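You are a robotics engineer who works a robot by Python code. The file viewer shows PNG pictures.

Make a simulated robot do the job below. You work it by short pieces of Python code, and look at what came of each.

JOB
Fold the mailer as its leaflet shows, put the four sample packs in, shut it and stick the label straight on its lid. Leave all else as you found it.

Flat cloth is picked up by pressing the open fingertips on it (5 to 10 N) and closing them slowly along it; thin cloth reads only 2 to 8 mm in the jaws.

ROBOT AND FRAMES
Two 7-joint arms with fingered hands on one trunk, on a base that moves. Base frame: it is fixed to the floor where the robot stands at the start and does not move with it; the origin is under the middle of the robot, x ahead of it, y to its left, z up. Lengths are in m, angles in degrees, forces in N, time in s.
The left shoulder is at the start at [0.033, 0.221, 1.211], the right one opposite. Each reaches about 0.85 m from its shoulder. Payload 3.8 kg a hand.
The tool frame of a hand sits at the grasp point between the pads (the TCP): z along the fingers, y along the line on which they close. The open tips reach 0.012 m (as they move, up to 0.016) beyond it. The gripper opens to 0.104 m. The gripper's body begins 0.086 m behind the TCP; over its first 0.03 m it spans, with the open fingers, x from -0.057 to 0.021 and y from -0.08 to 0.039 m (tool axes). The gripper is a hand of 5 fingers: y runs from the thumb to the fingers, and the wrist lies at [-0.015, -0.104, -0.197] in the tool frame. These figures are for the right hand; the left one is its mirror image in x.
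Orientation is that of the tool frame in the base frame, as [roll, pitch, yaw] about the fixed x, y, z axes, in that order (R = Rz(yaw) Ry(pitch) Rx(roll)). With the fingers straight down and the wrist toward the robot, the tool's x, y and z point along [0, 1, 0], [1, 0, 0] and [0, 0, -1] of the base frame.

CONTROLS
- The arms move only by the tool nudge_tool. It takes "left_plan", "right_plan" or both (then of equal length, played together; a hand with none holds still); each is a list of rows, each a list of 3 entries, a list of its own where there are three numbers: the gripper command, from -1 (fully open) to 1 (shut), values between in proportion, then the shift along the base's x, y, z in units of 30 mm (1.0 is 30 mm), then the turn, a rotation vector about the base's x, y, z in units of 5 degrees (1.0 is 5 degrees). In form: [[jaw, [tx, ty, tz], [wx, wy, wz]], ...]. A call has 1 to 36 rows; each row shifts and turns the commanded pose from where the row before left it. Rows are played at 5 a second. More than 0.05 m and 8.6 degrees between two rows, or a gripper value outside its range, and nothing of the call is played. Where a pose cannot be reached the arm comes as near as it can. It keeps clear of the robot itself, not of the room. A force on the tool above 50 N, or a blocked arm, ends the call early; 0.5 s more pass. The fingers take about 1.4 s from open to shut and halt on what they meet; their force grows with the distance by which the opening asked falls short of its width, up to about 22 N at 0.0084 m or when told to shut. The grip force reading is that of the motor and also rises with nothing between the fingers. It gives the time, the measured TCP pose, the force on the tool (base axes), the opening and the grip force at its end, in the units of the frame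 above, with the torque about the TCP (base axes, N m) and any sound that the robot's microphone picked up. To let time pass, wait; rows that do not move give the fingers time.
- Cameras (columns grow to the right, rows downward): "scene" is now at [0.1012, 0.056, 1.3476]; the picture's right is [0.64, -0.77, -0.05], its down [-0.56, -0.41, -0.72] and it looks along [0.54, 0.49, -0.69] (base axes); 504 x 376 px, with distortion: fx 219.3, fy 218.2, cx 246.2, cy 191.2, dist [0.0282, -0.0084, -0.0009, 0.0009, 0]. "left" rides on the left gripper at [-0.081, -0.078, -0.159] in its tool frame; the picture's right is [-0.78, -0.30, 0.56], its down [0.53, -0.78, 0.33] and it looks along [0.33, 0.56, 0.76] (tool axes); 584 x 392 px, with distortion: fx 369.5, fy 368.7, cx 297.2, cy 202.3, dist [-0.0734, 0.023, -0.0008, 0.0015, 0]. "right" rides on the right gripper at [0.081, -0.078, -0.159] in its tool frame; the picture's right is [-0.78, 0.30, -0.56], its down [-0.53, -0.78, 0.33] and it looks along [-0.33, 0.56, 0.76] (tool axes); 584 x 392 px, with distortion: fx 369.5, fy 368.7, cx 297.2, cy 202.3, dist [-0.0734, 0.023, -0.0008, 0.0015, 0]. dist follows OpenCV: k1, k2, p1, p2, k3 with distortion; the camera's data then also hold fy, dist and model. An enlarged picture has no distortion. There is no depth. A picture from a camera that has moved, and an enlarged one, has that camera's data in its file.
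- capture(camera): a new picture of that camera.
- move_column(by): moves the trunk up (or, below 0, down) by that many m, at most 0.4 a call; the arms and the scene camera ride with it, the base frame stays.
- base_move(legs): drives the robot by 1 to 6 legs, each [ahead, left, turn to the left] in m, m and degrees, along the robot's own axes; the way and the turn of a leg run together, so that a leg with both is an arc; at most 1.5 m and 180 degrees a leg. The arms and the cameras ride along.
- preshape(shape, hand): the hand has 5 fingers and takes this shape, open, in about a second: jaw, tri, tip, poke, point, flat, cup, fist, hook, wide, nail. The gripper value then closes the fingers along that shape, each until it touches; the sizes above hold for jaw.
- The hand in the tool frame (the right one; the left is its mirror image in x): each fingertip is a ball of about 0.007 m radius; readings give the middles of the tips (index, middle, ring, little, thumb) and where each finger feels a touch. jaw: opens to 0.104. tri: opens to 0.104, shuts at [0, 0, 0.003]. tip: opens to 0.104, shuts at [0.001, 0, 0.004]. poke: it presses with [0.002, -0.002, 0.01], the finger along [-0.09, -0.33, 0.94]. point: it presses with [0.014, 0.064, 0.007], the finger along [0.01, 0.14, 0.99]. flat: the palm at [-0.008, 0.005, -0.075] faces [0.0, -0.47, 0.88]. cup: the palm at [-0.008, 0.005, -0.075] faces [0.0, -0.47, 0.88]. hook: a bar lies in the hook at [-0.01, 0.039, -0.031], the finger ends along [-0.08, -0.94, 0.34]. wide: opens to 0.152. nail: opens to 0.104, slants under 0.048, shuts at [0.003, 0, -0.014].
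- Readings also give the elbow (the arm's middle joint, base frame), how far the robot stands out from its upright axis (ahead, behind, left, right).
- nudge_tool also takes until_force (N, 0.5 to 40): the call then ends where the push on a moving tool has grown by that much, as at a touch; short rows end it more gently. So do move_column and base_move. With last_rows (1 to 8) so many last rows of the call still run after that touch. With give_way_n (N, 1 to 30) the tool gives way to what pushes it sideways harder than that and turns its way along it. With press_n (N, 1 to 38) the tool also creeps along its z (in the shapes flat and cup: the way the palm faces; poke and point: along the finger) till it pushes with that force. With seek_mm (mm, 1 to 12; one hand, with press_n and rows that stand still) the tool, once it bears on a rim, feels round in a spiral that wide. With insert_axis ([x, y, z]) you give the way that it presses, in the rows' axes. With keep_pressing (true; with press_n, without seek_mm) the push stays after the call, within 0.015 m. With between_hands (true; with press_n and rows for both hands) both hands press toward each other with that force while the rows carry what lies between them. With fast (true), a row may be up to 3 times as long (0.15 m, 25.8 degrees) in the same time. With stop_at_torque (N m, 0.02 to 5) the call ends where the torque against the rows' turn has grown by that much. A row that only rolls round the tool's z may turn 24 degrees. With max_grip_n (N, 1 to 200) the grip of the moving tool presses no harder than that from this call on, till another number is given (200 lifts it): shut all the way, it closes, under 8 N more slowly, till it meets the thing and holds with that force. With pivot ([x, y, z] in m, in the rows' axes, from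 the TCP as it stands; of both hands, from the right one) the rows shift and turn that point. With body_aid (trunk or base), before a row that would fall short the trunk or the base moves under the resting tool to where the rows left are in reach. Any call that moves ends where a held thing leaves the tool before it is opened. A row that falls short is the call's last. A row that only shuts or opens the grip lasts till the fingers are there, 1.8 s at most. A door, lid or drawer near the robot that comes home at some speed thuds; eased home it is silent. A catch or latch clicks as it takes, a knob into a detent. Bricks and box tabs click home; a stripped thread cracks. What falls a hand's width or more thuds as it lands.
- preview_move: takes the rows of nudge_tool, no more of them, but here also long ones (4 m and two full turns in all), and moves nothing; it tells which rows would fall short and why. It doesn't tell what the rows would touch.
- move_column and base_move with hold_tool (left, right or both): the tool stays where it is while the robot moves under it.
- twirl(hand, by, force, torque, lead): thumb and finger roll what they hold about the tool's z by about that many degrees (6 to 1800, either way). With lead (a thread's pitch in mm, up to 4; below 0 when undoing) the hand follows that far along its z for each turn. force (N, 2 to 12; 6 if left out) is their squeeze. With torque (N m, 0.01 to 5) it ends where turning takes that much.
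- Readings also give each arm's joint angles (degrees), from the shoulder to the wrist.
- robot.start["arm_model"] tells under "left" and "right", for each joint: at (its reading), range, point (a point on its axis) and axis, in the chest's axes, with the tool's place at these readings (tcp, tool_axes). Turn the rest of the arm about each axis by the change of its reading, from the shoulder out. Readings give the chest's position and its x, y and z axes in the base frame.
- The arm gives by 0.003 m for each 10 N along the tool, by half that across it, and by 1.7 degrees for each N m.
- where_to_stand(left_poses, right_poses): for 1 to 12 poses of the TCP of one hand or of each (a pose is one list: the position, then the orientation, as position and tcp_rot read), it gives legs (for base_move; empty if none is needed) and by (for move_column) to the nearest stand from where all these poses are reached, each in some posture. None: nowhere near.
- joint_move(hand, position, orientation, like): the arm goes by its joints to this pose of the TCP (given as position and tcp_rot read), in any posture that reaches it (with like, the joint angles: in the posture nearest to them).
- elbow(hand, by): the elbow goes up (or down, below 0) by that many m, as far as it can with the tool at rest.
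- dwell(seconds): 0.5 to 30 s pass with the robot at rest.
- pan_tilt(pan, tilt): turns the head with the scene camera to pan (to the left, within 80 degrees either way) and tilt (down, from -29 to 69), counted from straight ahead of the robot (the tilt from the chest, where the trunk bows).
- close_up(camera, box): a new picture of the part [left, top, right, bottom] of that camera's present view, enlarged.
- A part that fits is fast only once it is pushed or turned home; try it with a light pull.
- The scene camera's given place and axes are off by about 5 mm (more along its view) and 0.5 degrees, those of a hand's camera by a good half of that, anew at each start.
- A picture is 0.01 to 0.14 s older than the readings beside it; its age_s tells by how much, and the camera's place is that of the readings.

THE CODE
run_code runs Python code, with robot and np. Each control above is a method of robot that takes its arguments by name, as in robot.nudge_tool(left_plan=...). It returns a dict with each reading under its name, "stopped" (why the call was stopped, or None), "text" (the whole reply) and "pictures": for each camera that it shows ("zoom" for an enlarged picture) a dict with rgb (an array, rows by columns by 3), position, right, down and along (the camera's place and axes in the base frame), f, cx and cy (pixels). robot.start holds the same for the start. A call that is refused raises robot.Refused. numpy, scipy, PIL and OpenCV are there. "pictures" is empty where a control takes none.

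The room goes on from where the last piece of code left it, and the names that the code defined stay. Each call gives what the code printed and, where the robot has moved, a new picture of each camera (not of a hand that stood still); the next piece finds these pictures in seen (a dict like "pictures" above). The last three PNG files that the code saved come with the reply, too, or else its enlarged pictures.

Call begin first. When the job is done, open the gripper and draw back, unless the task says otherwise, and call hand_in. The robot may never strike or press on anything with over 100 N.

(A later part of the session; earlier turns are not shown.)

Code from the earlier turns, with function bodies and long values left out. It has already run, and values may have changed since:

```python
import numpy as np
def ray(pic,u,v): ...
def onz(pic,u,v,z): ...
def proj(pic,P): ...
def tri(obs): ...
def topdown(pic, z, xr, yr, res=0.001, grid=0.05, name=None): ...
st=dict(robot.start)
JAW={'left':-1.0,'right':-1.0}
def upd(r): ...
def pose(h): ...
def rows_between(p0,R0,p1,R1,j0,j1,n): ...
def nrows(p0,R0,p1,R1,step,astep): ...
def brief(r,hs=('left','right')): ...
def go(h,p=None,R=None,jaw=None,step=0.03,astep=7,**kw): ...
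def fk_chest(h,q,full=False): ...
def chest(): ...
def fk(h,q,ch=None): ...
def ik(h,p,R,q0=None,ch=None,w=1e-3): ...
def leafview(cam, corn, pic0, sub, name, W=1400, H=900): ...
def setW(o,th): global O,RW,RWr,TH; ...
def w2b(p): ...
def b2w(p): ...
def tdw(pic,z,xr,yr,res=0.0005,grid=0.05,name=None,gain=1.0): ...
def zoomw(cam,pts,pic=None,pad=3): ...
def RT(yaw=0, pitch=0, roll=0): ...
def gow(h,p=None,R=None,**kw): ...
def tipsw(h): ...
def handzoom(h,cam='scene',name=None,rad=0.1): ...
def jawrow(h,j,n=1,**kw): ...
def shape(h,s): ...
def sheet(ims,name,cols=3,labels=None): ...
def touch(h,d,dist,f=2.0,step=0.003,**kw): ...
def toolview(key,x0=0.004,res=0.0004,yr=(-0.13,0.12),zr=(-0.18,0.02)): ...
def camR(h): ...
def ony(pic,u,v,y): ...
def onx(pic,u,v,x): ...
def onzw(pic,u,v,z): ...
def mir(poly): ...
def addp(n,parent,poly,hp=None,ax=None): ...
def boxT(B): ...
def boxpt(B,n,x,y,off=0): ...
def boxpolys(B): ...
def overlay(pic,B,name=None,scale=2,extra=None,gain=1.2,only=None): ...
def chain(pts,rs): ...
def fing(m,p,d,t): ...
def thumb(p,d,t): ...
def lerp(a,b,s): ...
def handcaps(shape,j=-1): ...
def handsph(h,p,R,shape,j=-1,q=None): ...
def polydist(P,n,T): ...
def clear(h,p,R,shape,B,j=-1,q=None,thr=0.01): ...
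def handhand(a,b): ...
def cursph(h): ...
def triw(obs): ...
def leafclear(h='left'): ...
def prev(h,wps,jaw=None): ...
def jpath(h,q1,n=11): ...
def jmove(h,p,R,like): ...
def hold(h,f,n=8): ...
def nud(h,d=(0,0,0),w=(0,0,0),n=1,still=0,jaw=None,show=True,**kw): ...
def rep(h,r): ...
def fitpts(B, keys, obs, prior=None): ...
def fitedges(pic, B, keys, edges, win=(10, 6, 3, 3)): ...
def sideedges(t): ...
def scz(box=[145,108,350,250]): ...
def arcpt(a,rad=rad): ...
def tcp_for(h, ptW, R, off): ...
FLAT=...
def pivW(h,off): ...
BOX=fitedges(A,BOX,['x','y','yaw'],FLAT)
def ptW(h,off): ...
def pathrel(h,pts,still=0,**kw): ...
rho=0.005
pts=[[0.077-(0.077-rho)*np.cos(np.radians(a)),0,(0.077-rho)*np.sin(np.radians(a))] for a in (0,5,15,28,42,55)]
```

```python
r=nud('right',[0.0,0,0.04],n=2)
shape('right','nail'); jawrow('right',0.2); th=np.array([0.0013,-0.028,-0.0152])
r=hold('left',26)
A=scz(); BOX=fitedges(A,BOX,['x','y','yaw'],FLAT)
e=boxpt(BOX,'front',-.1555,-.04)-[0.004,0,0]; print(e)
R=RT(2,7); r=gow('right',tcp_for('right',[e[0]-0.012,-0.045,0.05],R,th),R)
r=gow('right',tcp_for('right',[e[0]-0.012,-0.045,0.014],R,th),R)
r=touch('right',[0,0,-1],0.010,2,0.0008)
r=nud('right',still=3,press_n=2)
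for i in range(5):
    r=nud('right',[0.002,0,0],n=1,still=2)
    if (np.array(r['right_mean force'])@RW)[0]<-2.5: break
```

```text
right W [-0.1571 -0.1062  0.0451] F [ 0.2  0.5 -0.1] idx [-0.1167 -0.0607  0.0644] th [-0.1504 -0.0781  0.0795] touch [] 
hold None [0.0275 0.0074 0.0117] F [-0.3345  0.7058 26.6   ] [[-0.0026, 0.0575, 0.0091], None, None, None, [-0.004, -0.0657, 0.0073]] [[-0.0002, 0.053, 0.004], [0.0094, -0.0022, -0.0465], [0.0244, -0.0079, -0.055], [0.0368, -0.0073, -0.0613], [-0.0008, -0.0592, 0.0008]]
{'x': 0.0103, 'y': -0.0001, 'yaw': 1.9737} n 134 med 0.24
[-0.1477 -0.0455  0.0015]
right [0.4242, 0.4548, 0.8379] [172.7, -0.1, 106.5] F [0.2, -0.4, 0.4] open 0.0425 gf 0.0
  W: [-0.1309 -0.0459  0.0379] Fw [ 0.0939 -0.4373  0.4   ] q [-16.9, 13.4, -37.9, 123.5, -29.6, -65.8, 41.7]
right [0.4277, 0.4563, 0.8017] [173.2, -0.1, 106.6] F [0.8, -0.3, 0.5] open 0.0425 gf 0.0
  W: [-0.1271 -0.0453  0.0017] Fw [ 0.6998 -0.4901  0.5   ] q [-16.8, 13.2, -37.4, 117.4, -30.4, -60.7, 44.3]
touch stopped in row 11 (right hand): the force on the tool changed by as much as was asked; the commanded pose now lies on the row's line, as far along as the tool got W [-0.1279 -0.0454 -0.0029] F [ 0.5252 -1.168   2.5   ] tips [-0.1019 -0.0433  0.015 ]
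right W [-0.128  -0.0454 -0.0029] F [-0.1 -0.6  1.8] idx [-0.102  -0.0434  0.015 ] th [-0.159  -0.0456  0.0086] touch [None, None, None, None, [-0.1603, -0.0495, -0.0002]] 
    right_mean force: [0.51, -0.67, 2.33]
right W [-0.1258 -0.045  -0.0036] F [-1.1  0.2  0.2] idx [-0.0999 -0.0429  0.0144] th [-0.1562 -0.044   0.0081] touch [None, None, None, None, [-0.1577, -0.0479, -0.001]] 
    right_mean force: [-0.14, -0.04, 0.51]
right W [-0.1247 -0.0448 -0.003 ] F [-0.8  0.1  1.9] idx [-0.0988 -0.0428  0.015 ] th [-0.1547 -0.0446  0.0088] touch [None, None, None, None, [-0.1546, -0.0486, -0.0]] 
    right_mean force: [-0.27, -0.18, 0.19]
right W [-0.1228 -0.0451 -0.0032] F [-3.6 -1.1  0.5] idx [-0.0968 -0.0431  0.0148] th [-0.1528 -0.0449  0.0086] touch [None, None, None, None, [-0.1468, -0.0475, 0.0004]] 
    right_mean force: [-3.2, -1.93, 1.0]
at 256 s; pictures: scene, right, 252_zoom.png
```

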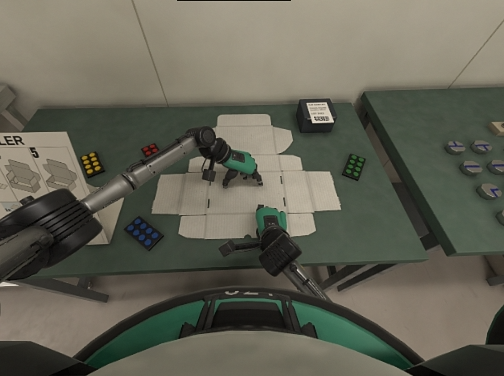

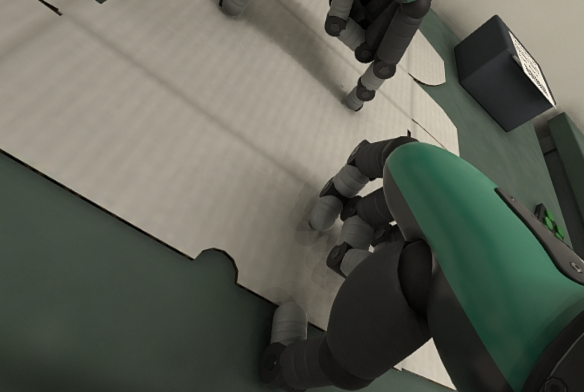

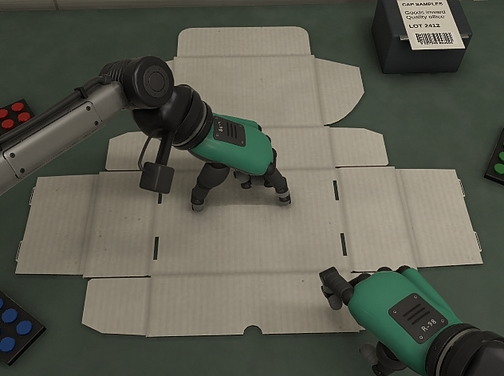

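```python
rho=0.0035
pts=[[0.077-(0.077-rho)*np.cos(np.radians(a)),0,(0.077-rho)*np.sin(np.radians(a))] for a in (0,6,16,28,42,55)]
r=pathrel('right',pts,still=2)
A=scz()
```

```text
right W [-0.0861 -0.0461  0.0566] F [-0.3  0.4  0.2] idx [-0.0602 -0.0441  0.0746] th [-0.1161 -0.0459  0.0684] touch [] 
    right_mean force: [0.23, -0.34, 0.36]
at 260 s; pictures: scene, right, 262_zoom.png
```

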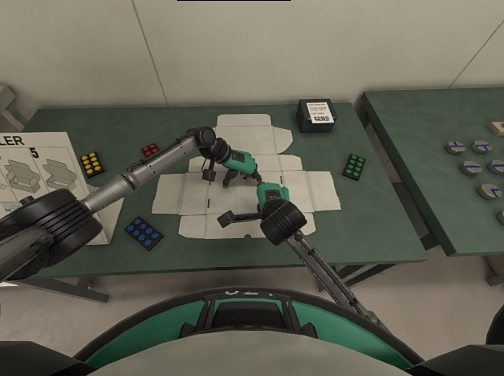

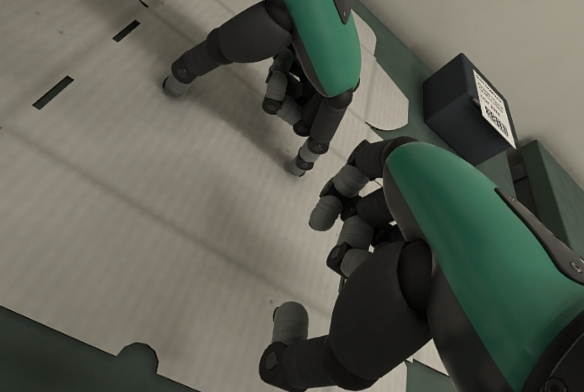

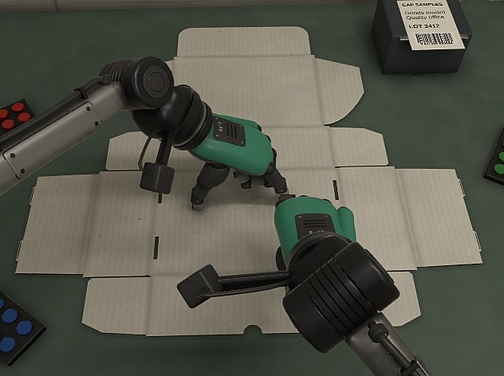

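```python
r=gow('right',[-0.10,-0.28,0.20],RT(30,7))
c=robot.capture(camera='scene')['pictures']['scene']
Z=robot.close_up(camera='scene',box=[70,90,440,290])['pictures']['zoom']
tdw(Z,0.0,(-0.3,0.5),(-0.55,0.65),res=0.0008,name='td.png',gain=1.5);
```

```text
right [0.5108, 0.2354, 0.9991] [173.1, 0.2, 134.3] F [0.4, -0.7, -0.2] open 0.0432 gf 0.1
  W: [-0.1018 -0.28    0.1991] Fw [ 0.2127 -0.7777 -0.2   ] q [-33.2, 52.9, 28.4, 138.0, 64.4, -59.8, -5.5]
at 265 s; pictures: scene, right, td.png
```

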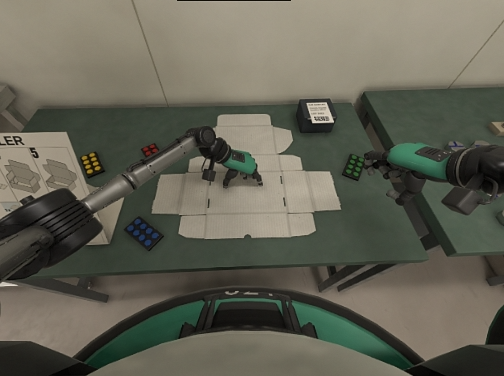

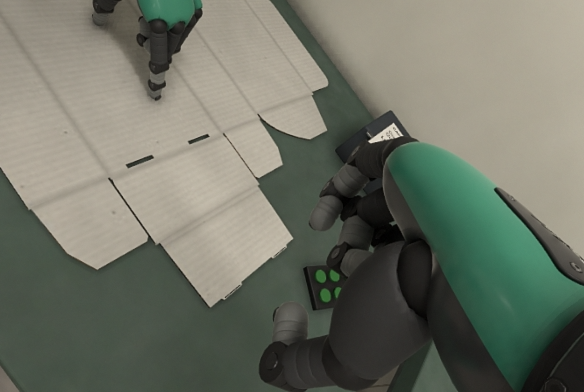

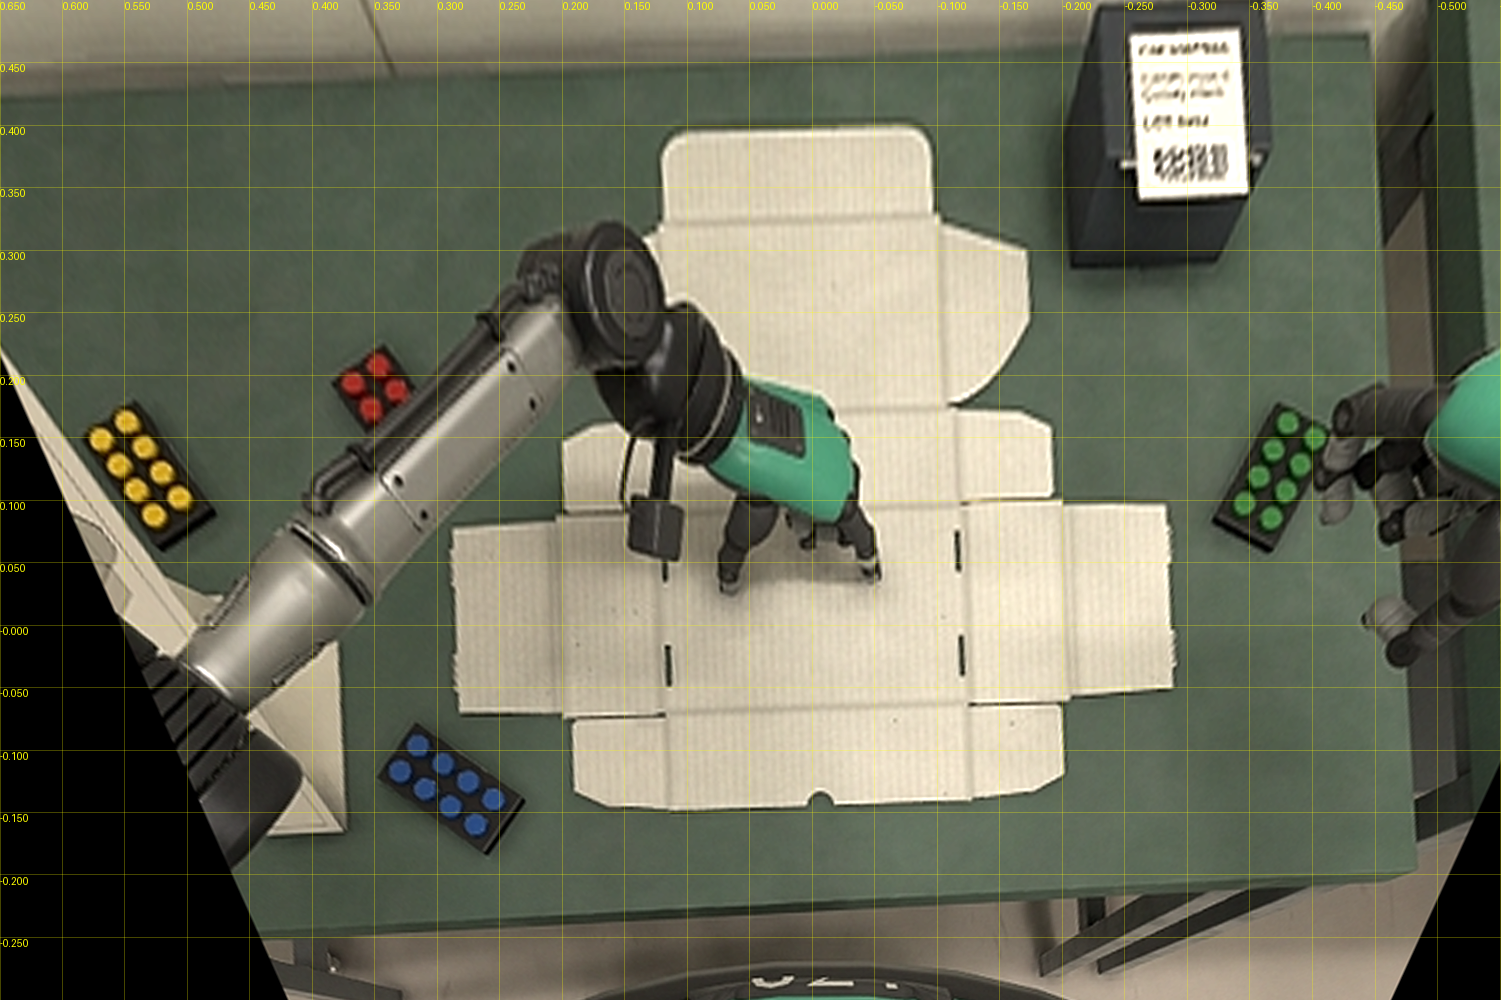

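```python
r=nud('left',[0,0,0.003],n=2,still=2)
r=nud('left',still=6,press_n=6)
r=nud('left',[-0.018,-0.018,0],n=6,still=2,press_n=6)
A=scz(); B0=dict(BOX); B0['x']-=0.015;B0['y']-=0.015
overlay(A,BOX,'a.png');
```

```text
left W [0.0282 0.007  0.0112] F [ 0.6 -1.6 21.7] idx [ 0.0323 -0.0449  0.0077] th [0.0226 0.065  0.0084] touch [[0.0312, -0.0498, 0.0028], None, None, None, [0.0187, 0.0698, 0.0019]] 
    left_mean force: [-0.05, -1.23, 21.39]
left W [0.0275 0.0091 0.0123] F [ 2.7 -1.7  6.5] idx [ 0.0312 -0.0416  0.0088] th [0.0211 0.0645 0.0099] touch [[0.0293, -0.045, 0.0029], None, None, None, [0.0185, 0.0696, 0.0029]] 
    left_mean force: [1.53, -1.46, 8.17]
left W [ 0.0097 -0.0074  0.0124] F [1.4 1.9 7.9] idx [ 0.0149 -0.0554  0.0079] th [0.0019 0.0478 0.0104] touch [[0.0119, -0.0615, 0.0037], None, None, None, [0.005, 0.0513, 0.0019]] 
    left_mean force: [1.0, 2.67, 6.77]
at 273 s; pictures: scene, left, a.png
```

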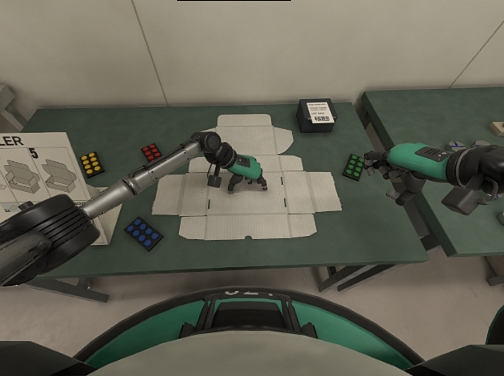

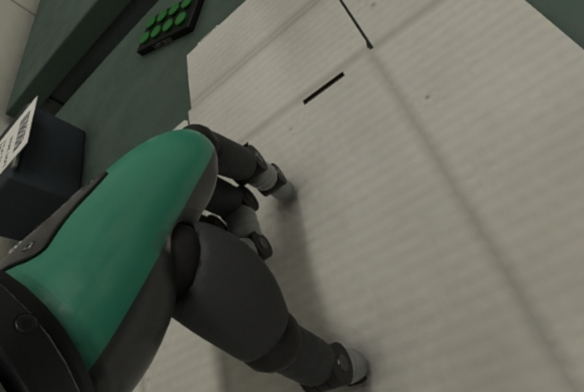

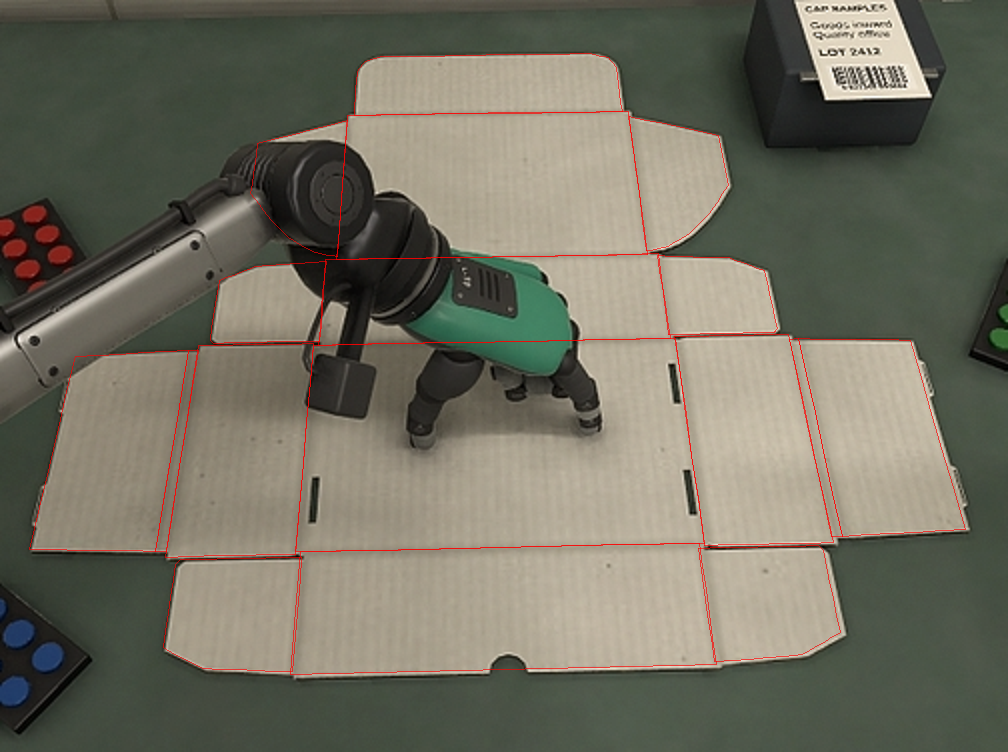

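```python
r=nud('left',[0,0,0.06],n=3)
shape('left','point'); shape('right','point')
IPR=np.array([0.014,0.0625,0.0]); IPL=IPR*[-1,1,1]
CB=np.array([-0.004,0,0])   # scene camera bias found by touch
A=scz(); BOX=fitedges(A,BOX,['x','y','yaw'],sideedges('R')+FLAT[-3:-1]+[('front',(-.1555,.02),(-.1555,.12)),('front',(-.1555,-.02),(-.1555,-.12)),('feL',(-.085,.1945),(-.138,.1945))])
cl=boxpt(BOX,'base',0.094,0.208)+CB; cr=boxpt(BOX,'base',0.094,-0.208)+CB; print(cl,cr)
RL=RT(-10,10); RR=RT(10,10)
pl=tcp_for('left',[cl[0],cl[1],0.04],RL,IPL); pr_=tcp_for('right',[cr[0],cr[1],0.04],RR,IPR)
prev('left',[(pl+[0,0,0.04],RL),(pl-[0,0,0.033],RL),(pl+[-0.09,-0.075,-0.033],RL)]); prev('right',[(pr_+[0,0,0.04],RR),(pr_-[0,0,0.033],RR),(pr_+[-0.09,-0.075,-0.033],RR)])
r=gow('left',pl+[0,0,0.03],RL); print(leafclear()); r=gow('right',pr_+[0,0,0.03],RR)
r=gow('left',pl-[0,0,0.022],RL); r=gow('right',pr_-[0,0,0.022],RR)
print(ptW('left',IPL),ptW('right',IPR))
```

```text
left W [ 0.008  -0.008   0.0707] F [ 0.2 -0.4  0.4] idx [ 0.0132 -0.0662  0.0692] th [0.0025 0.0518 0.068 ] touch [] 
{'x': 0.0084, 'y': -0.0014, 'yaw': 2.1046} n 135 med 0.25
[0.0907 0.2099 0.0015] [ 0.1059 -0.2058  0.0015]
14 rows: every row is in reach
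10 rows: every row is in reach
left [0.5121, 0.7682, 0.8571] [170.2, 0.1, 94.6] F [0.0, -0.4, 0.8] open 0.096 gf 0.1
  W: [0.0324 0.2356 0.0571] Fw [-0.0998 -0.3873  0.8   ] q [9.7, 48.7, -29.5, 106.8, 23.4, -44.5, 31.4]
0.065
right [0.6411, 0.3202, 0.8593] [170.1, 0.2, 114.5] F [0.2, -0.4, 0.0] open 0.0959 gf 0.0
  W: [ 0.0455 -0.2304  0.0593] Fw [ 0.0939 -0.4373  0.    ] q [4.2, 34.2, -16.7, 105.9, 21.0, -50.6, 17.0]
left [0.5119, 0.7657, 0.8063] [169.7, 0.0, 94.5] F [-0.1, -0.3, 0.8] open 0.096 gf 0.0
  W: [0.0316 0.2333 0.0063] Fw [-0.1717 -0.2656  0.8   ] q [8.1, 44.0, -31.3, 99.3, 18.2, -37.9, 30.8]
right [0.6435, 0.3218, 0.8066] [170.1, -0.3, 114.5] F [-0.8, -0.4, 0.6] open 0.0959 gf 0.0
  W: [ 0.0483 -0.2294  0.0066] Fw [-0.8745 -0.1877  0.6   ] q [4.0, 31.5, -18.8, 97.3, 19.5, -42.4, 15.4]
[0.0897 0.2088 0.0178] [ 0.1065 -0.205   0.0174]
at 286 s; pictures: scene, right, left, 276_zoom.png
```

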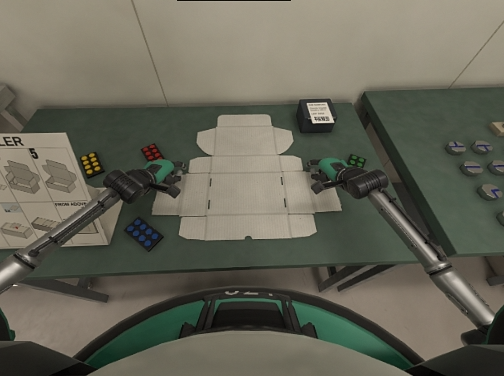

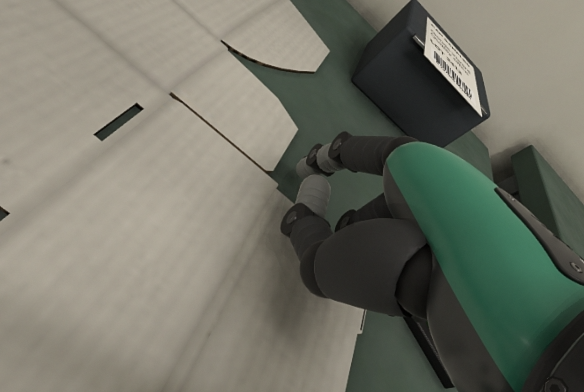

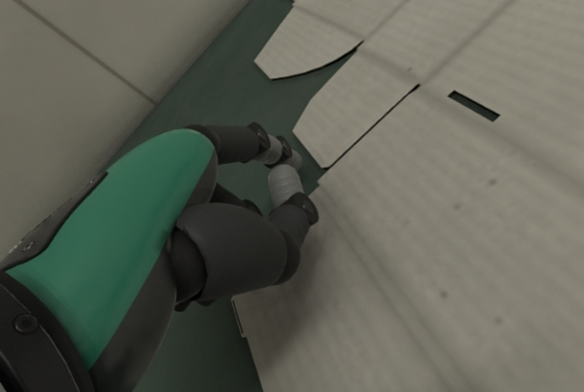

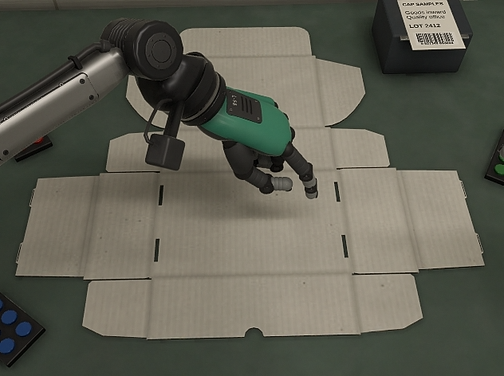

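```python
def both(dl=(0,0,0),dr=(0,0,0),wl=(0,0,0),wr=(0,0,0),n=1,still=0,**kw):
    def rows(h,d,w): return [[JAW[h],(RW@np.array(d,float)/n/0.03).tolist(),(RW@np.array(w,float)/n/5).tolist()]]*n+[[JAW[h],[0,0,0],[0,0,0]]]*still
    r=upd(robot.nudge_tool(left_plan=rows('left',dl,wl),right_plan=rows('right',dr,wr),**kw)); rep('left',r); rep('right',r); return r
r=both([0,0,0.0058-ptW('left',IPL)[2]],[0,0,0.0058-ptW('right',IPR)[2]],n=5,still=2)
r=both([-0.008,-0.008,0],[-0.007,0.002,0],n=4,still=2)
r=both([-0.03,-0.025,0],[-0.03,-0.025,0],n=10,still=2)
```

```text
left W [ 0.0317  0.2338 -0.0049] F [-0.3  0.3  0.7] idx [0.0906 0.2093 0.0063] th [0.0535 0.2114 0.0269] touch [] 
    left_mean force: [-0.02, 0.07, -0.12]
right W [ 0.047  -0.2312 -0.0046] F [-1.3 -0.5 -0.2] idx [ 0.1057 -0.2073  0.0071] th [ 0.0694 -0.2101  0.027 ] touch [] 
    right_mean force: [-0.25, -0.42, 0.05]
left W [ 0.0244  0.2252 -0.0037] F [ 0.5 -0.3  0.1] idx [0.0818 0.201  0.007 ] th [0.0461 0.2028 0.0281] touch [] 
    left_mean force: [-0.16, 0.21, 0.09]
right W [ 0.041  -0.228  -0.0032] F [-1.   1.3 -0.1] idx [ 0.0997 -0.204   0.0087] th [ 0.0633 -0.2069  0.0285] touch [[0.0999, -0.2033, 0.0019], None, None, None, None] 
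    right_mean force: [0.42, 0.07, 0.73]
left W [-0.0036  0.2001 -0.0044] F [1.2 1.7 1.9] idx [0.0551 0.1755 0.0073] th [0.0181 0.1777 0.0275] touch [[0.0541, 0.1745, 0.0021], None, None, None, None] 
    left_mean force: [0.34, 0.47, 2.06]
right W [ 0.0103 -0.2535 -0.0048] F [ 0.1 -0.8  0.4] idx [ 0.0689 -0.2296  0.0071] th [ 0.0326 -0.2325  0.0269] touch [] 
    right_mean force: [0.2, 0.03, 0.49]
at 292 s; pictures: scene, right, left
```

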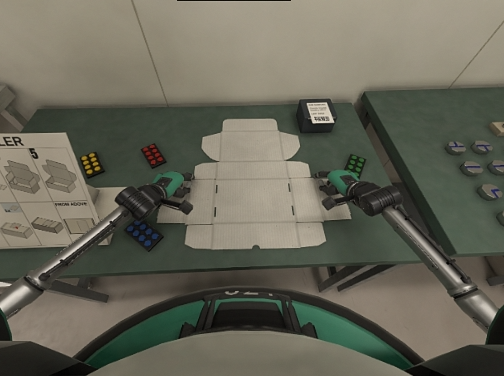

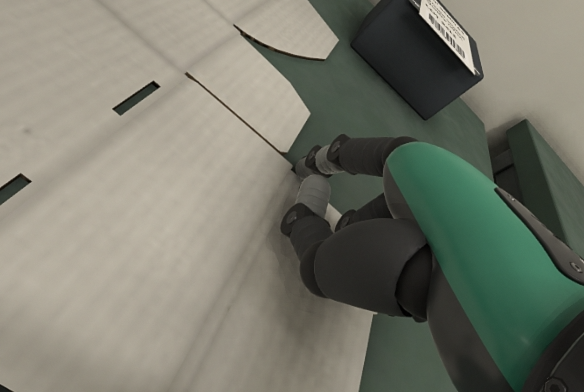

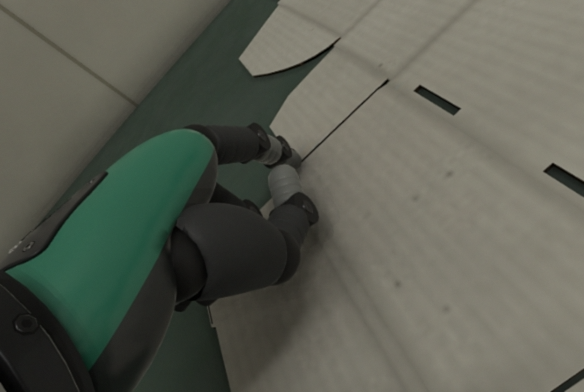

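```python
r=both([0.001,0.001,-0.0015],[0.0,0,-0.0015],n=1,still=1)
r=both([-0.04,-0.047,0],[-0.04,-0.047,0],n=14,still=2)
def scz(box=[150,120,380,290]): return robot.close_up(camera='scene',box=box)['pictures']['zoom']
A=scz()
BOX.update(x=-0.06,y=-0.07)
FE=[('front',(-.1555,.02),(-.1555,.12)),('front',(-.1555,-.02),(-.1555,-.12)),('feL',(-.085,.1945),(-.138,.1945)),('feR',(-.085,-.1945),(-.138,-.1945))]+FLAT[-3:]
BOX=fitedges(A,BOX,['x','y','yaw'],FE); overlay(A,BOX,'a.png');
```

```text
left W [-0.0045  0.2017 -0.0035] F [0.5 0.1 3. ] idx [0.054  0.1769 0.0085] th [0.017  0.1793 0.0285] touch [[0.0541, 0.1762, 0.0036], None, None, None, None] 
right W [ 0.0123 -0.2522 -0.0055] F [-0.4  1.1  1.7] idx [ 0.0709 -0.2284  0.0067] th [ 0.0345 -0.2312  0.0263] touch [[0.0706, -0.2272, -0.0002], None, None, None, None] 
left W [-0.0422  0.1559 -0.0034] F [1.3 1.4 3.6] idx [0.0164 0.1314 0.0088] th [-0.0207  0.1337  0.0287] touch [[0.0157, 0.1317, 0.0035], None, None, None, None] 
    left_mean force: [1.15, 1.76, 3.39]
right W [-0.0295 -0.2996 -0.0064] F [1.  0.9 1.5] idx [ 0.0274 -0.2751  0.0048] th [-0.0072 -0.2787  0.0254] touch [[0.0284, -0.2755, -0.001], None, None, None, None] 
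    right_mean force: [0.52, 0.73, 1.44]
{'x': -0.0563, 'y': -0.0624, 'yaw': 1.3585} n 112 med 0.26
at 296 s; pictures: scene, right, left, a.png
```

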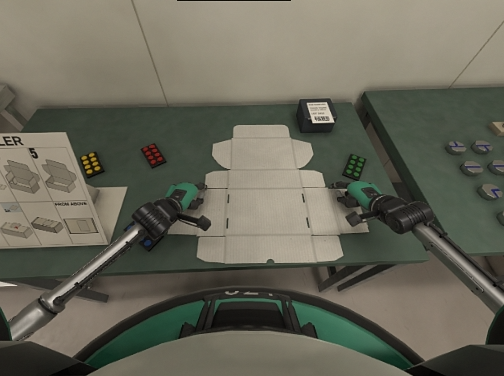

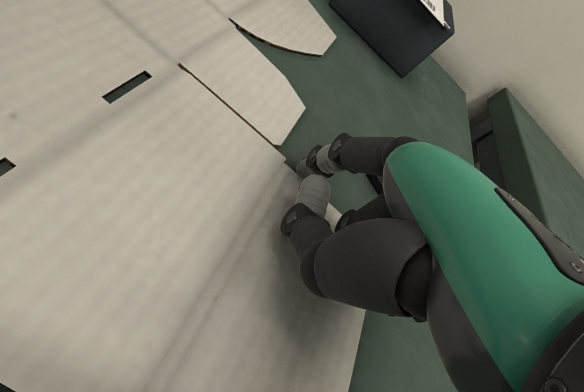

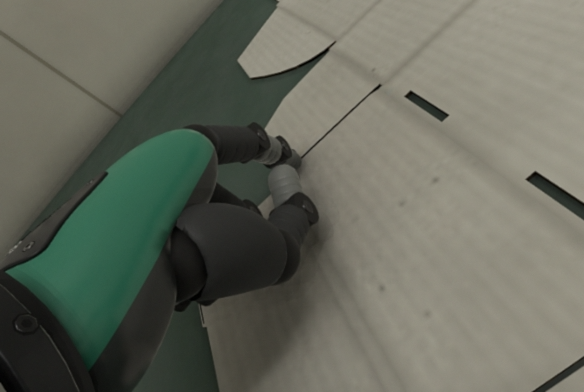

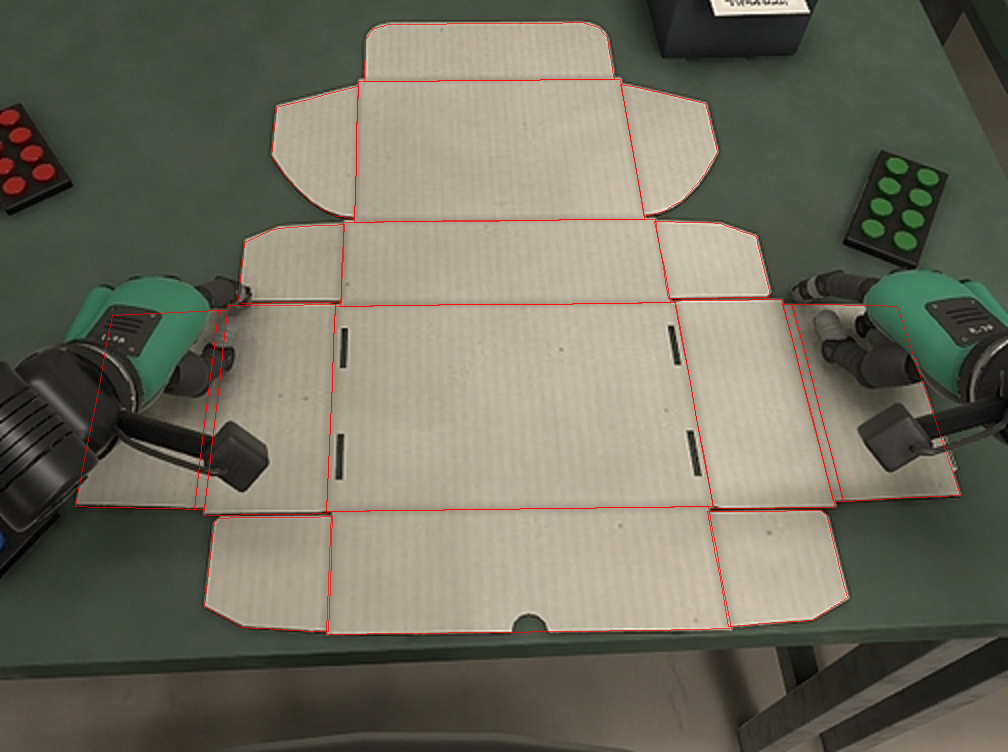

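```python
r=both([0,0,0.04],[0,0,0.04],n=3)
r=upd(robot.base_move(legs=[[-0.12,-0.075,1.5]])); print(r['stopped'],r['robot x, y, heading'],b2w(r['chest position']))
A=scz([130,90,370,260]); BOX=fitedges(A,BOX,['x','y','yaw'],FE); overlay(A,BOX,'a.png');
cl=boxpt(BOX,'base',0.093,0.208)+CB; cr=boxpt(BOX,'base',0.090,-0.215)+CB; print(cl,cr)
pl=tcp_for('left',[cl[0],cl[1],0.018],RL,IPL); pr_=tcp_for('right',[cr[0],cr[1],0.018],RR,IPR)
prev('left',[(pl+[0,0,0.03],RL),(pl-[0,0,0.012],RL)]); prev('right',[(pr_+[0,0,0.03],RR),(pr_-[0,0,0.012],RR)]);
```

```text
left W [-0.0452  0.1539  0.0338] F [ 0.1  0.3 -0.7] idx [0.0124 0.1297 0.0448] th [-0.0235  0.1315  0.0656] touch [] 
right W [-0.0276 -0.3006  0.0346] F [0.5 1.  0.5] idx [ 0.0301 -0.2778  0.0453] th [-0.0053 -0.2795  0.0663] touch [] 
None [0.0032, 0.3055, 16.5] [-0.595  -0.0843  0.4703]
{'x': -0.0567, 'y': -0.0636, 'yaw': 1.4536} n 107 med 0.25
[0.027  0.1467 0.0015] [ 0.0347 -0.2762  0.0015]
5 rows: every row is in reach
4 rows: every row is in reach
at 299 s; pictures: scene, right, left, a.png
```

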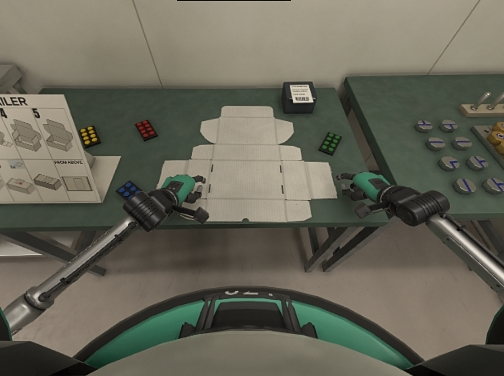

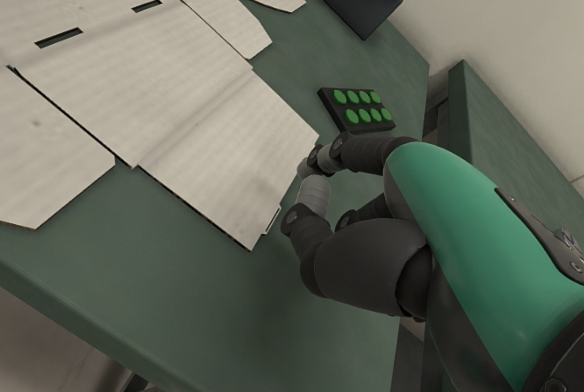

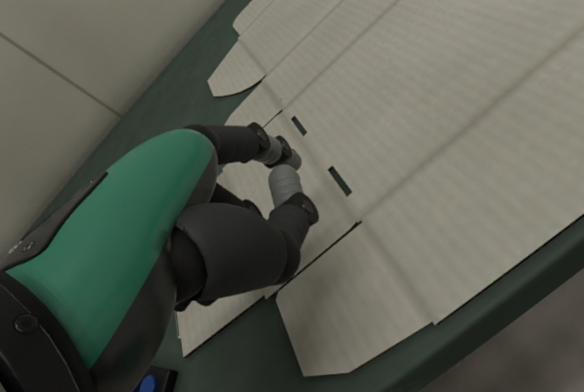

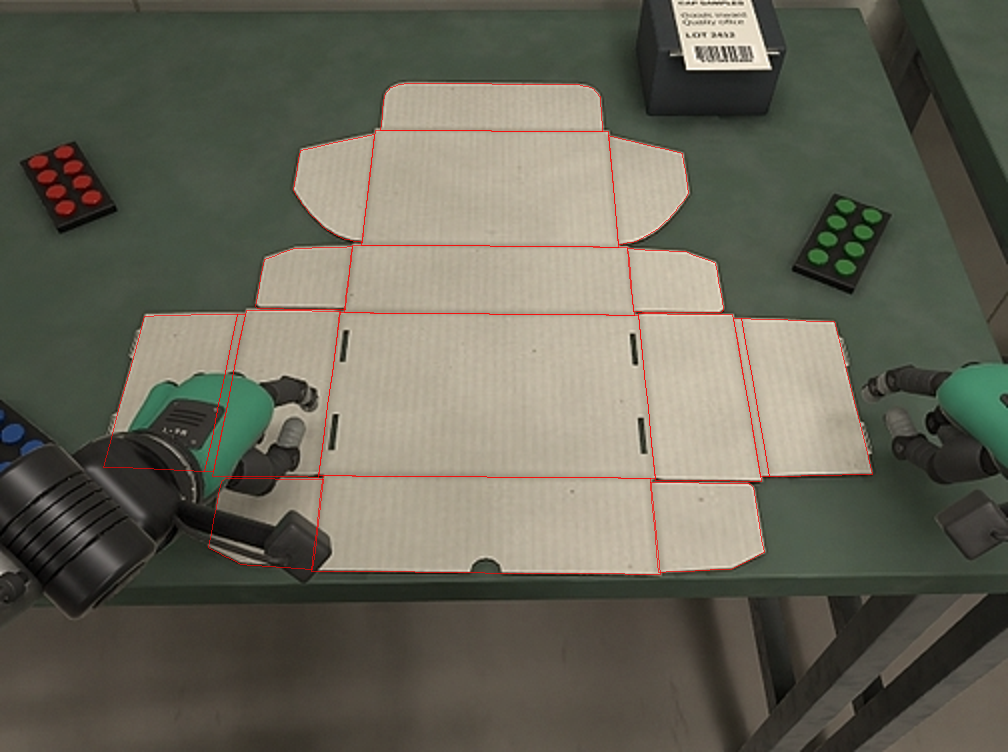

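```python
r=gow('left',pl+[0,0,0.03],RL); r=gow('right',pr_+[0,0,0.03],RR)
r=gow('left',pl,RL); r=gow('right',pr_,RR)
r=touch('left',[0,0,-1],0.016,2,0.001); r=touch('right',[0,0,-1],0.016,2,0.001)
r=both([0,0,-0.0005],[0,0,-0.0005],n=1,still=2)
r=both([-0.007,-0.008,0],[-0.007,0.0,0],n=4,still=2)
r=both([-0.012,-0.024,0],[-0.008,-0.020,0],n=8,still=2)
A=scz([130,90,370,260]); BOX.update(x=BOX['x']-0.01,y=BOX['y']-0.022); BOX=fitedges(A,BOX,['x','y','yaw'],FE); overlay(A,BOX,'a.png');
```

```text
left [0.4683, 0.6893, 0.8376] [170.0, -0.1, 94.8] F [-0.6, -0.6, -0.3] open 0.096 gf 0.1
  W: [-0.0297  0.1702  0.0376] Fw [-0.7307 -0.4313 -0.3   ] q [20.4, 39.4, -32.4, 90.3, 28.2, -41.7, 19.9]
right [0.5914, 0.2382, 0.8373] [170.0, 0.2, 114.5] F [0.0, -0.5, 0.7] open 0.096 gf 0.1
  W: [-0.0231 -0.2974  0.0373] Fw [-0.1248 -0.4842  0.7   ] q [13.1, 30.9, -20.9, 93.1, 21.2, -46.9, 15.7]
left [0.4653, 0.6894, 0.8065] [170.3, 0.0, 94.9] F [-0.3, 0.3, -1.2] open 0.096 gf 0.1
  W: [-0.0326  0.171   0.0065] Fw [-0.2156  0.3654 -1.2   ] q [19.7, 37.5, -33.4, 85.6, 27.3, -37.3, 18.8]
right [0.592, 0.2351, 0.8059] [170.0, 0.1, 114.5] F [-0.3, 0.6, -0.3] open 0.096 gf 0.1
  W: [-0.0232 -0.3005  0.0059] Fw [-0.1408  0.6559 -0.3   ] q [12.6, 29.8, -21.7, 88.3, 20.8, -42.0, 14.6]
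touch stopped in row 16 (left hand): the force on the tool changed by as much as was asked; the commanded pose now lies on the row's line, as far along as the tool got W [-0.033   0.1718 -0.0047] F [-0.2186 -0.0469  2.    ] tips [0.0259 0.1481 0.0069]
touch stopped in row 16 (right hand): the force on the tool changed by as much as was asked; the commanded pose now lies on the row's line, as far along as the tool got W [-0.0228 -0.3022 -0.0049] F [-0.6119 -0.7717  2.3   ] tips [ 0.0363 -0.2773  0.0061]
left W [-0.0333  0.172  -0.0051] F [-0.6 -0.4  1.9] idx [0.0255 0.1483 0.0065] th [-0.0113  0.1498  0.0267] touch [[0.0253, 0.148, 0.0005], None, None, None, None] 
    left_mean force: [0.47, 0.05, 1.18]
right W [-0.023  -0.3019 -0.0054] F [-0.5 -0.5  2.7] idx [ 0.0362 -0.277   0.0056] th [-0.0008 -0.2807  0.0262] touch [[0.0359, -0.2771, 0.0011], None, None, None, None] 
    right_mean force: [0.01, -0.65, 2.12]
left W [-0.0405  0.1647 -0.0066] F [1.1 0.8 2.9] idx [0.0183 0.141  0.0052] th [-0.0185  0.1426  0.0253] touch [[0.0182, 0.1408, -0.0], None, None, None, None] 
    left_mean force: [0.98, 2.11, 2.78]
right W [-0.0292 -0.301  -0.0063] F [1.  0.  2.4] idx [ 0.0299 -0.276   0.0046] th [-0.007  -0.2797  0.0253] touch [[0.0292, -0.2762, -0.0008], None, None, None, None] 
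    right_mean force: [1.06, -0.43, 2.0]
left W [-0.0522  0.1403 -0.0057] F [0.4 2.5 2.1] idx [0.0055 0.1166 0.0055] th [-0.0303  0.1182  0.0262] touch [[0.0061, 0.1156, 0.0011], None, None, None, None] 
    left_mean force: [0.44, 1.76, 2.05]
right W [-0.0379 -0.3197 -0.0053] F [0.5 0.9 2.8] idx [ 0.0203 -0.2966  0.0054] th [-0.0157 -0.2983  0.0263] touch [[0.0193, -0.2957, 0.0006], None, None, None, None] 
    right_mean force: [0.19, 1.23, 1.63]
{'x': -0.0705, 'y': -0.0903, 'yaw': 2.1805} n 112 med 0.26
at 317 s; pictures: scene, right, left, a.png
```

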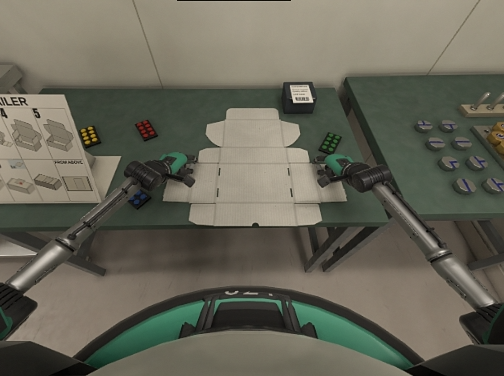

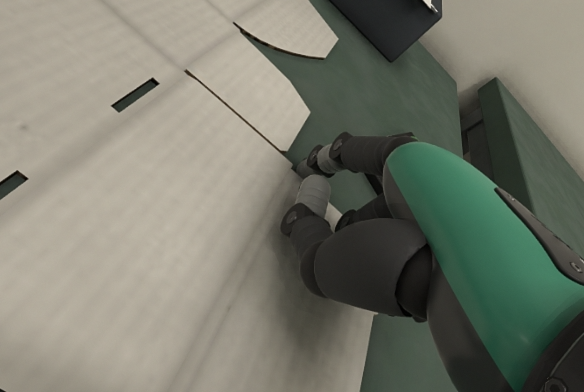

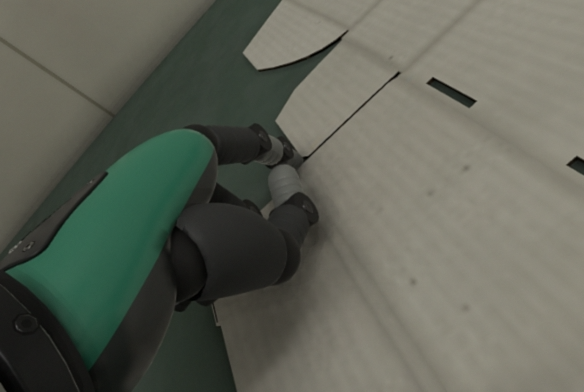

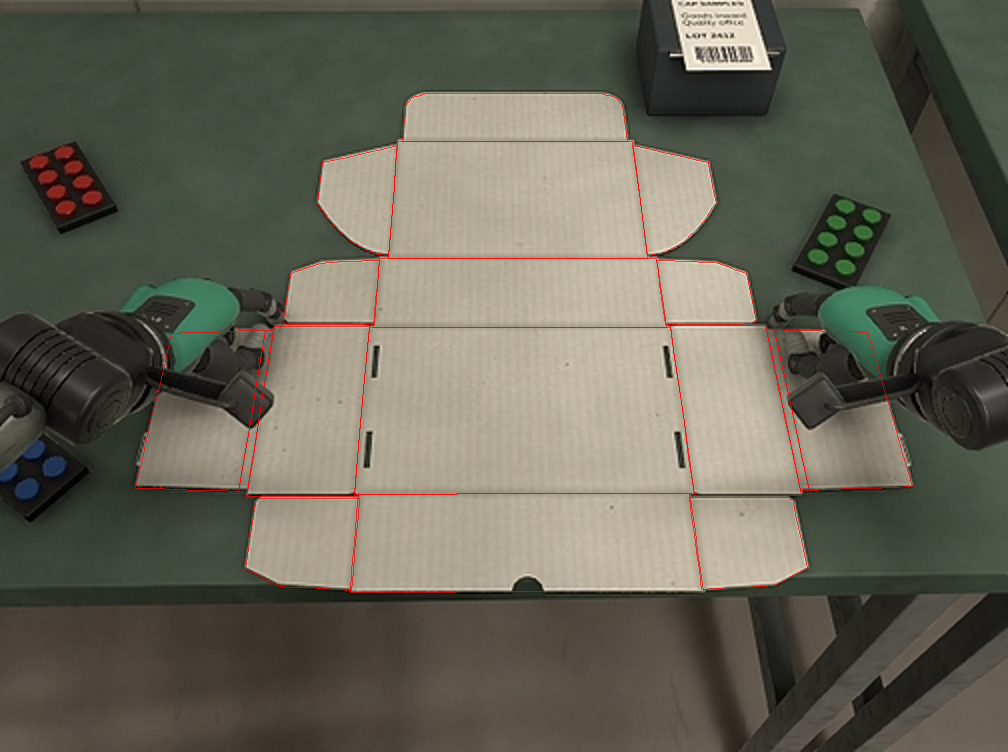

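```python
r=both([-0.05,-0.002,0],[-0.047,-0.002,0],n=10,still=1)
r=both([-0.045,-0.002,0],[-0.044,-0.002,0],n=10,still=2)
r=both([0.004,0.004,0.06],[0.004,-0.002,0.06],n=4)
r=both([0,0.03,0.07],[0,-0.06,0.07],n=4)
A=scz([130,110,380,290]); BOX.update(x=BOX['x']-0.093,y=BOX['y']-0.004); BOX=fitedges(A,BOX,['x','y','yaw'],FLAT); overlay(A,BOX,'a.png');
```

```text
left W [-0.1036  0.1382 -0.0059] F [ 2.  -0.1  2.2] idx [-0.0452  0.1136  0.0061] th [-0.0817  0.1161  0.026 ] touch [[-0.0444, 0.1143, 0.0009], None, None, None, None] 
right W [-0.0849 -0.3232 -0.0064] F [1.3 0.6 2.1] idx [-0.0274 -0.2982  0.0037] th [-0.0626 -0.3019  0.0252] touch [[-0.0279, -0.299, -0.0006], None, None, None, None] 
left W [-0.1483  0.1361 -0.0045] F [1.4 0.1 2.1] idx [-0.0907  0.112   0.0069] th [-0.1264  0.1138  0.0273] touch [[-0.09, 0.1121, 0.0001], None, None, None, None] 
    left_mean force: [0.83, 0.65, 1.89]
right W [-0.1291 -0.3259 -0.0058] F [ 1.3 -0.1  2.4] idx [-0.0717 -0.3028  0.0052] th [-0.1068 -0.3047  0.0258] touch [[-0.0727, -0.3017, -0.0002], None, None, None, None] 
    right_mean force: [0.83, 0.51, 2.71]
left W [-0.1426  0.1393  0.054 ] F [ 0.1 -1.3  0. ] idx [-0.0849  0.1151  0.0652] th [-0.1206  0.117   0.0858] touch [] 
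right W [-0.1254 -0.329   0.0544] F [-0.7  0.3  0.5] idx [-0.0664 -0.3059  0.0657] th [-0.103  -0.3077  0.0859] touch [] 
left W [-0.1433  0.17    0.1227] F [-0.3  0.4 -0.4] idx [-0.0857  0.1458  0.1339] th [-0.1213  0.1477  0.1545] touch [] 
right W [-0.126  -0.3856  0.1248] F [-0.4  0.3 -0.3] idx [-0.0671 -0.3625  0.1362] th [-0.1037 -0.3644  0.1563] touch [] 
{'x': -0.1603, 'y': -0.0984, 'yaw': 2.0009} n 142 med 0.24
at 324 s; pictures: scene, right, left, a.png
```

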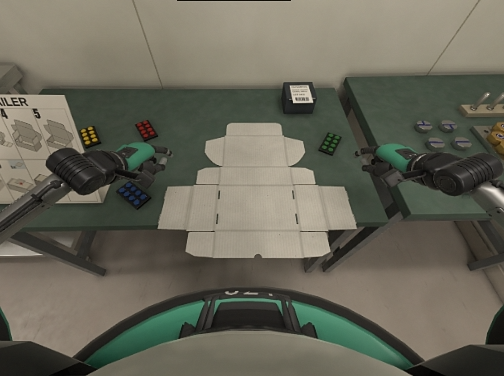

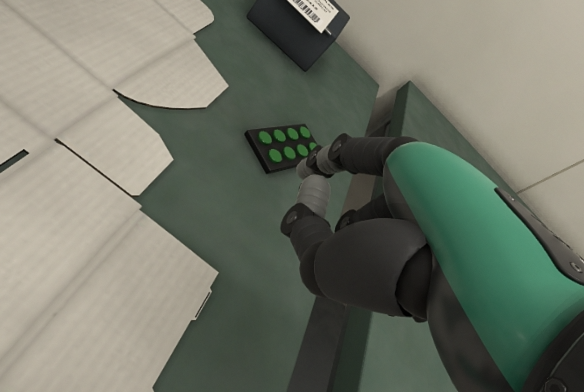

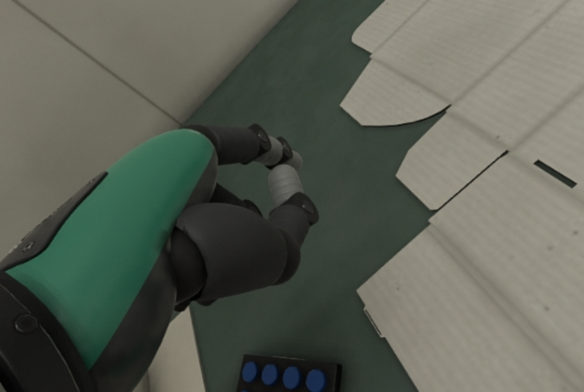

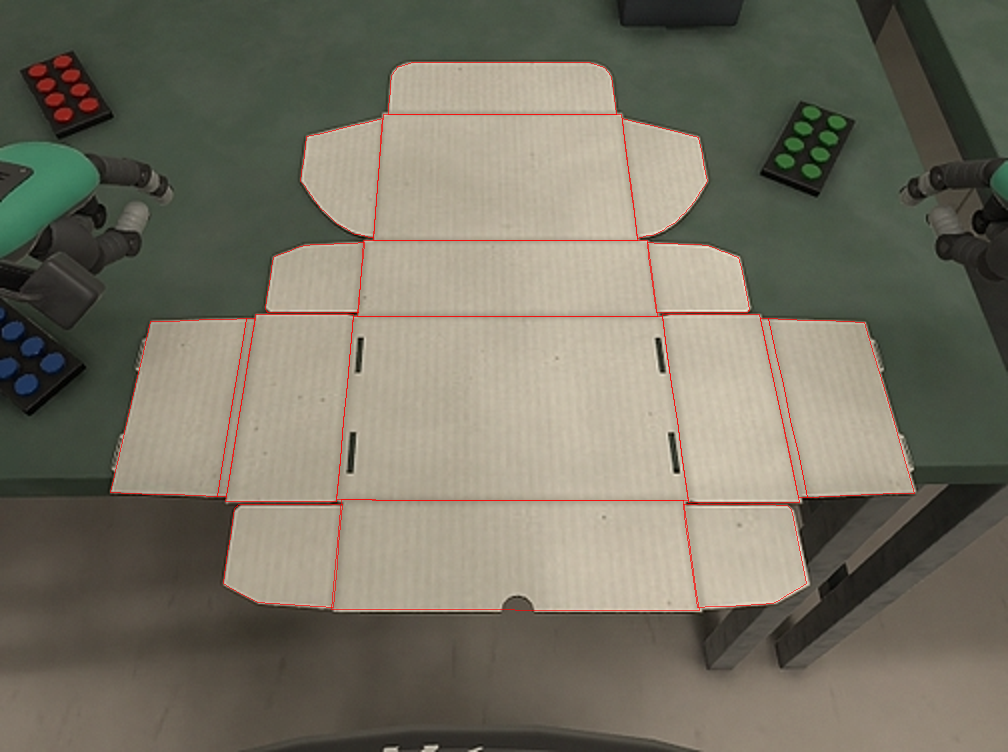

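```python
def visedges(pic,B,edges,margin=8):
    out=[]
    for n,a,b in edges:
        uv=proj(pic,w2b(np.array([boxpt(B,n,*a),boxpt(B,n,*b)]))); H,W_=pic['rgb'].shape[:2]
        if (uv>margin).all() and (uv[:,0]<W_-margin).all() and (uv[:,1]<H-margin).all(): out.append((n,a,b))
    return out
def more(t):
    s=1 if t=='L' else -1
    return [('be'+t,(.085,s*.1945),(.138,s*.1945)),('be'+t,(.138,s*.1945),(.151,s*.170)),('dust'+t,(.224,s*.1805),(.279,s*.1805)),('dust'+t,(.279,s*.1805),(.303,s*.112)),('in'+t,(.076,s*.208),(.073,s*.284)),('in'+t,(-.022,s*.284),(.022,s*.284)),('in'+t,(-.072,s*.284),(-.06,s*.284))]
Br=fitedges(seen['right'],BOX,['x','y','yaw'],visedges(seen['right'],BOX,more('R')))
Bl=fitedges(seen['left'],BOX,['x','y','yaw'],visedges(seen['left'],BOX,more('L')))
print(boxpt(BOX,'base',.08,-.2),boxpt(Br,'base',.08,-.2),boxpt(BOX,'base',.08,.2),boxpt(Bl,'base',.08,.2))
print(onzw(A,20,239,0),onzw(A,490,232,0))
```

```text
{'x': -0.1629, 'y': -0.0975, 'yaw': 2.3743} n 63 med 0.23
{'x': -0.159, 'y': -0.1011, 'yaw': 2.5142} n 55 med 0.28
[-0.0733 -0.2955  0.0015] [-0.0747 -0.294   0.0015] [-0.0873  0.1042  0.0015] [-0.0878  0.1022  0.0015]
[-0.2337  0.2362  0.    ] [-0.1985 -0.4384  0.    ]
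at 324 s; pictures: none, as the robot has not moved
```

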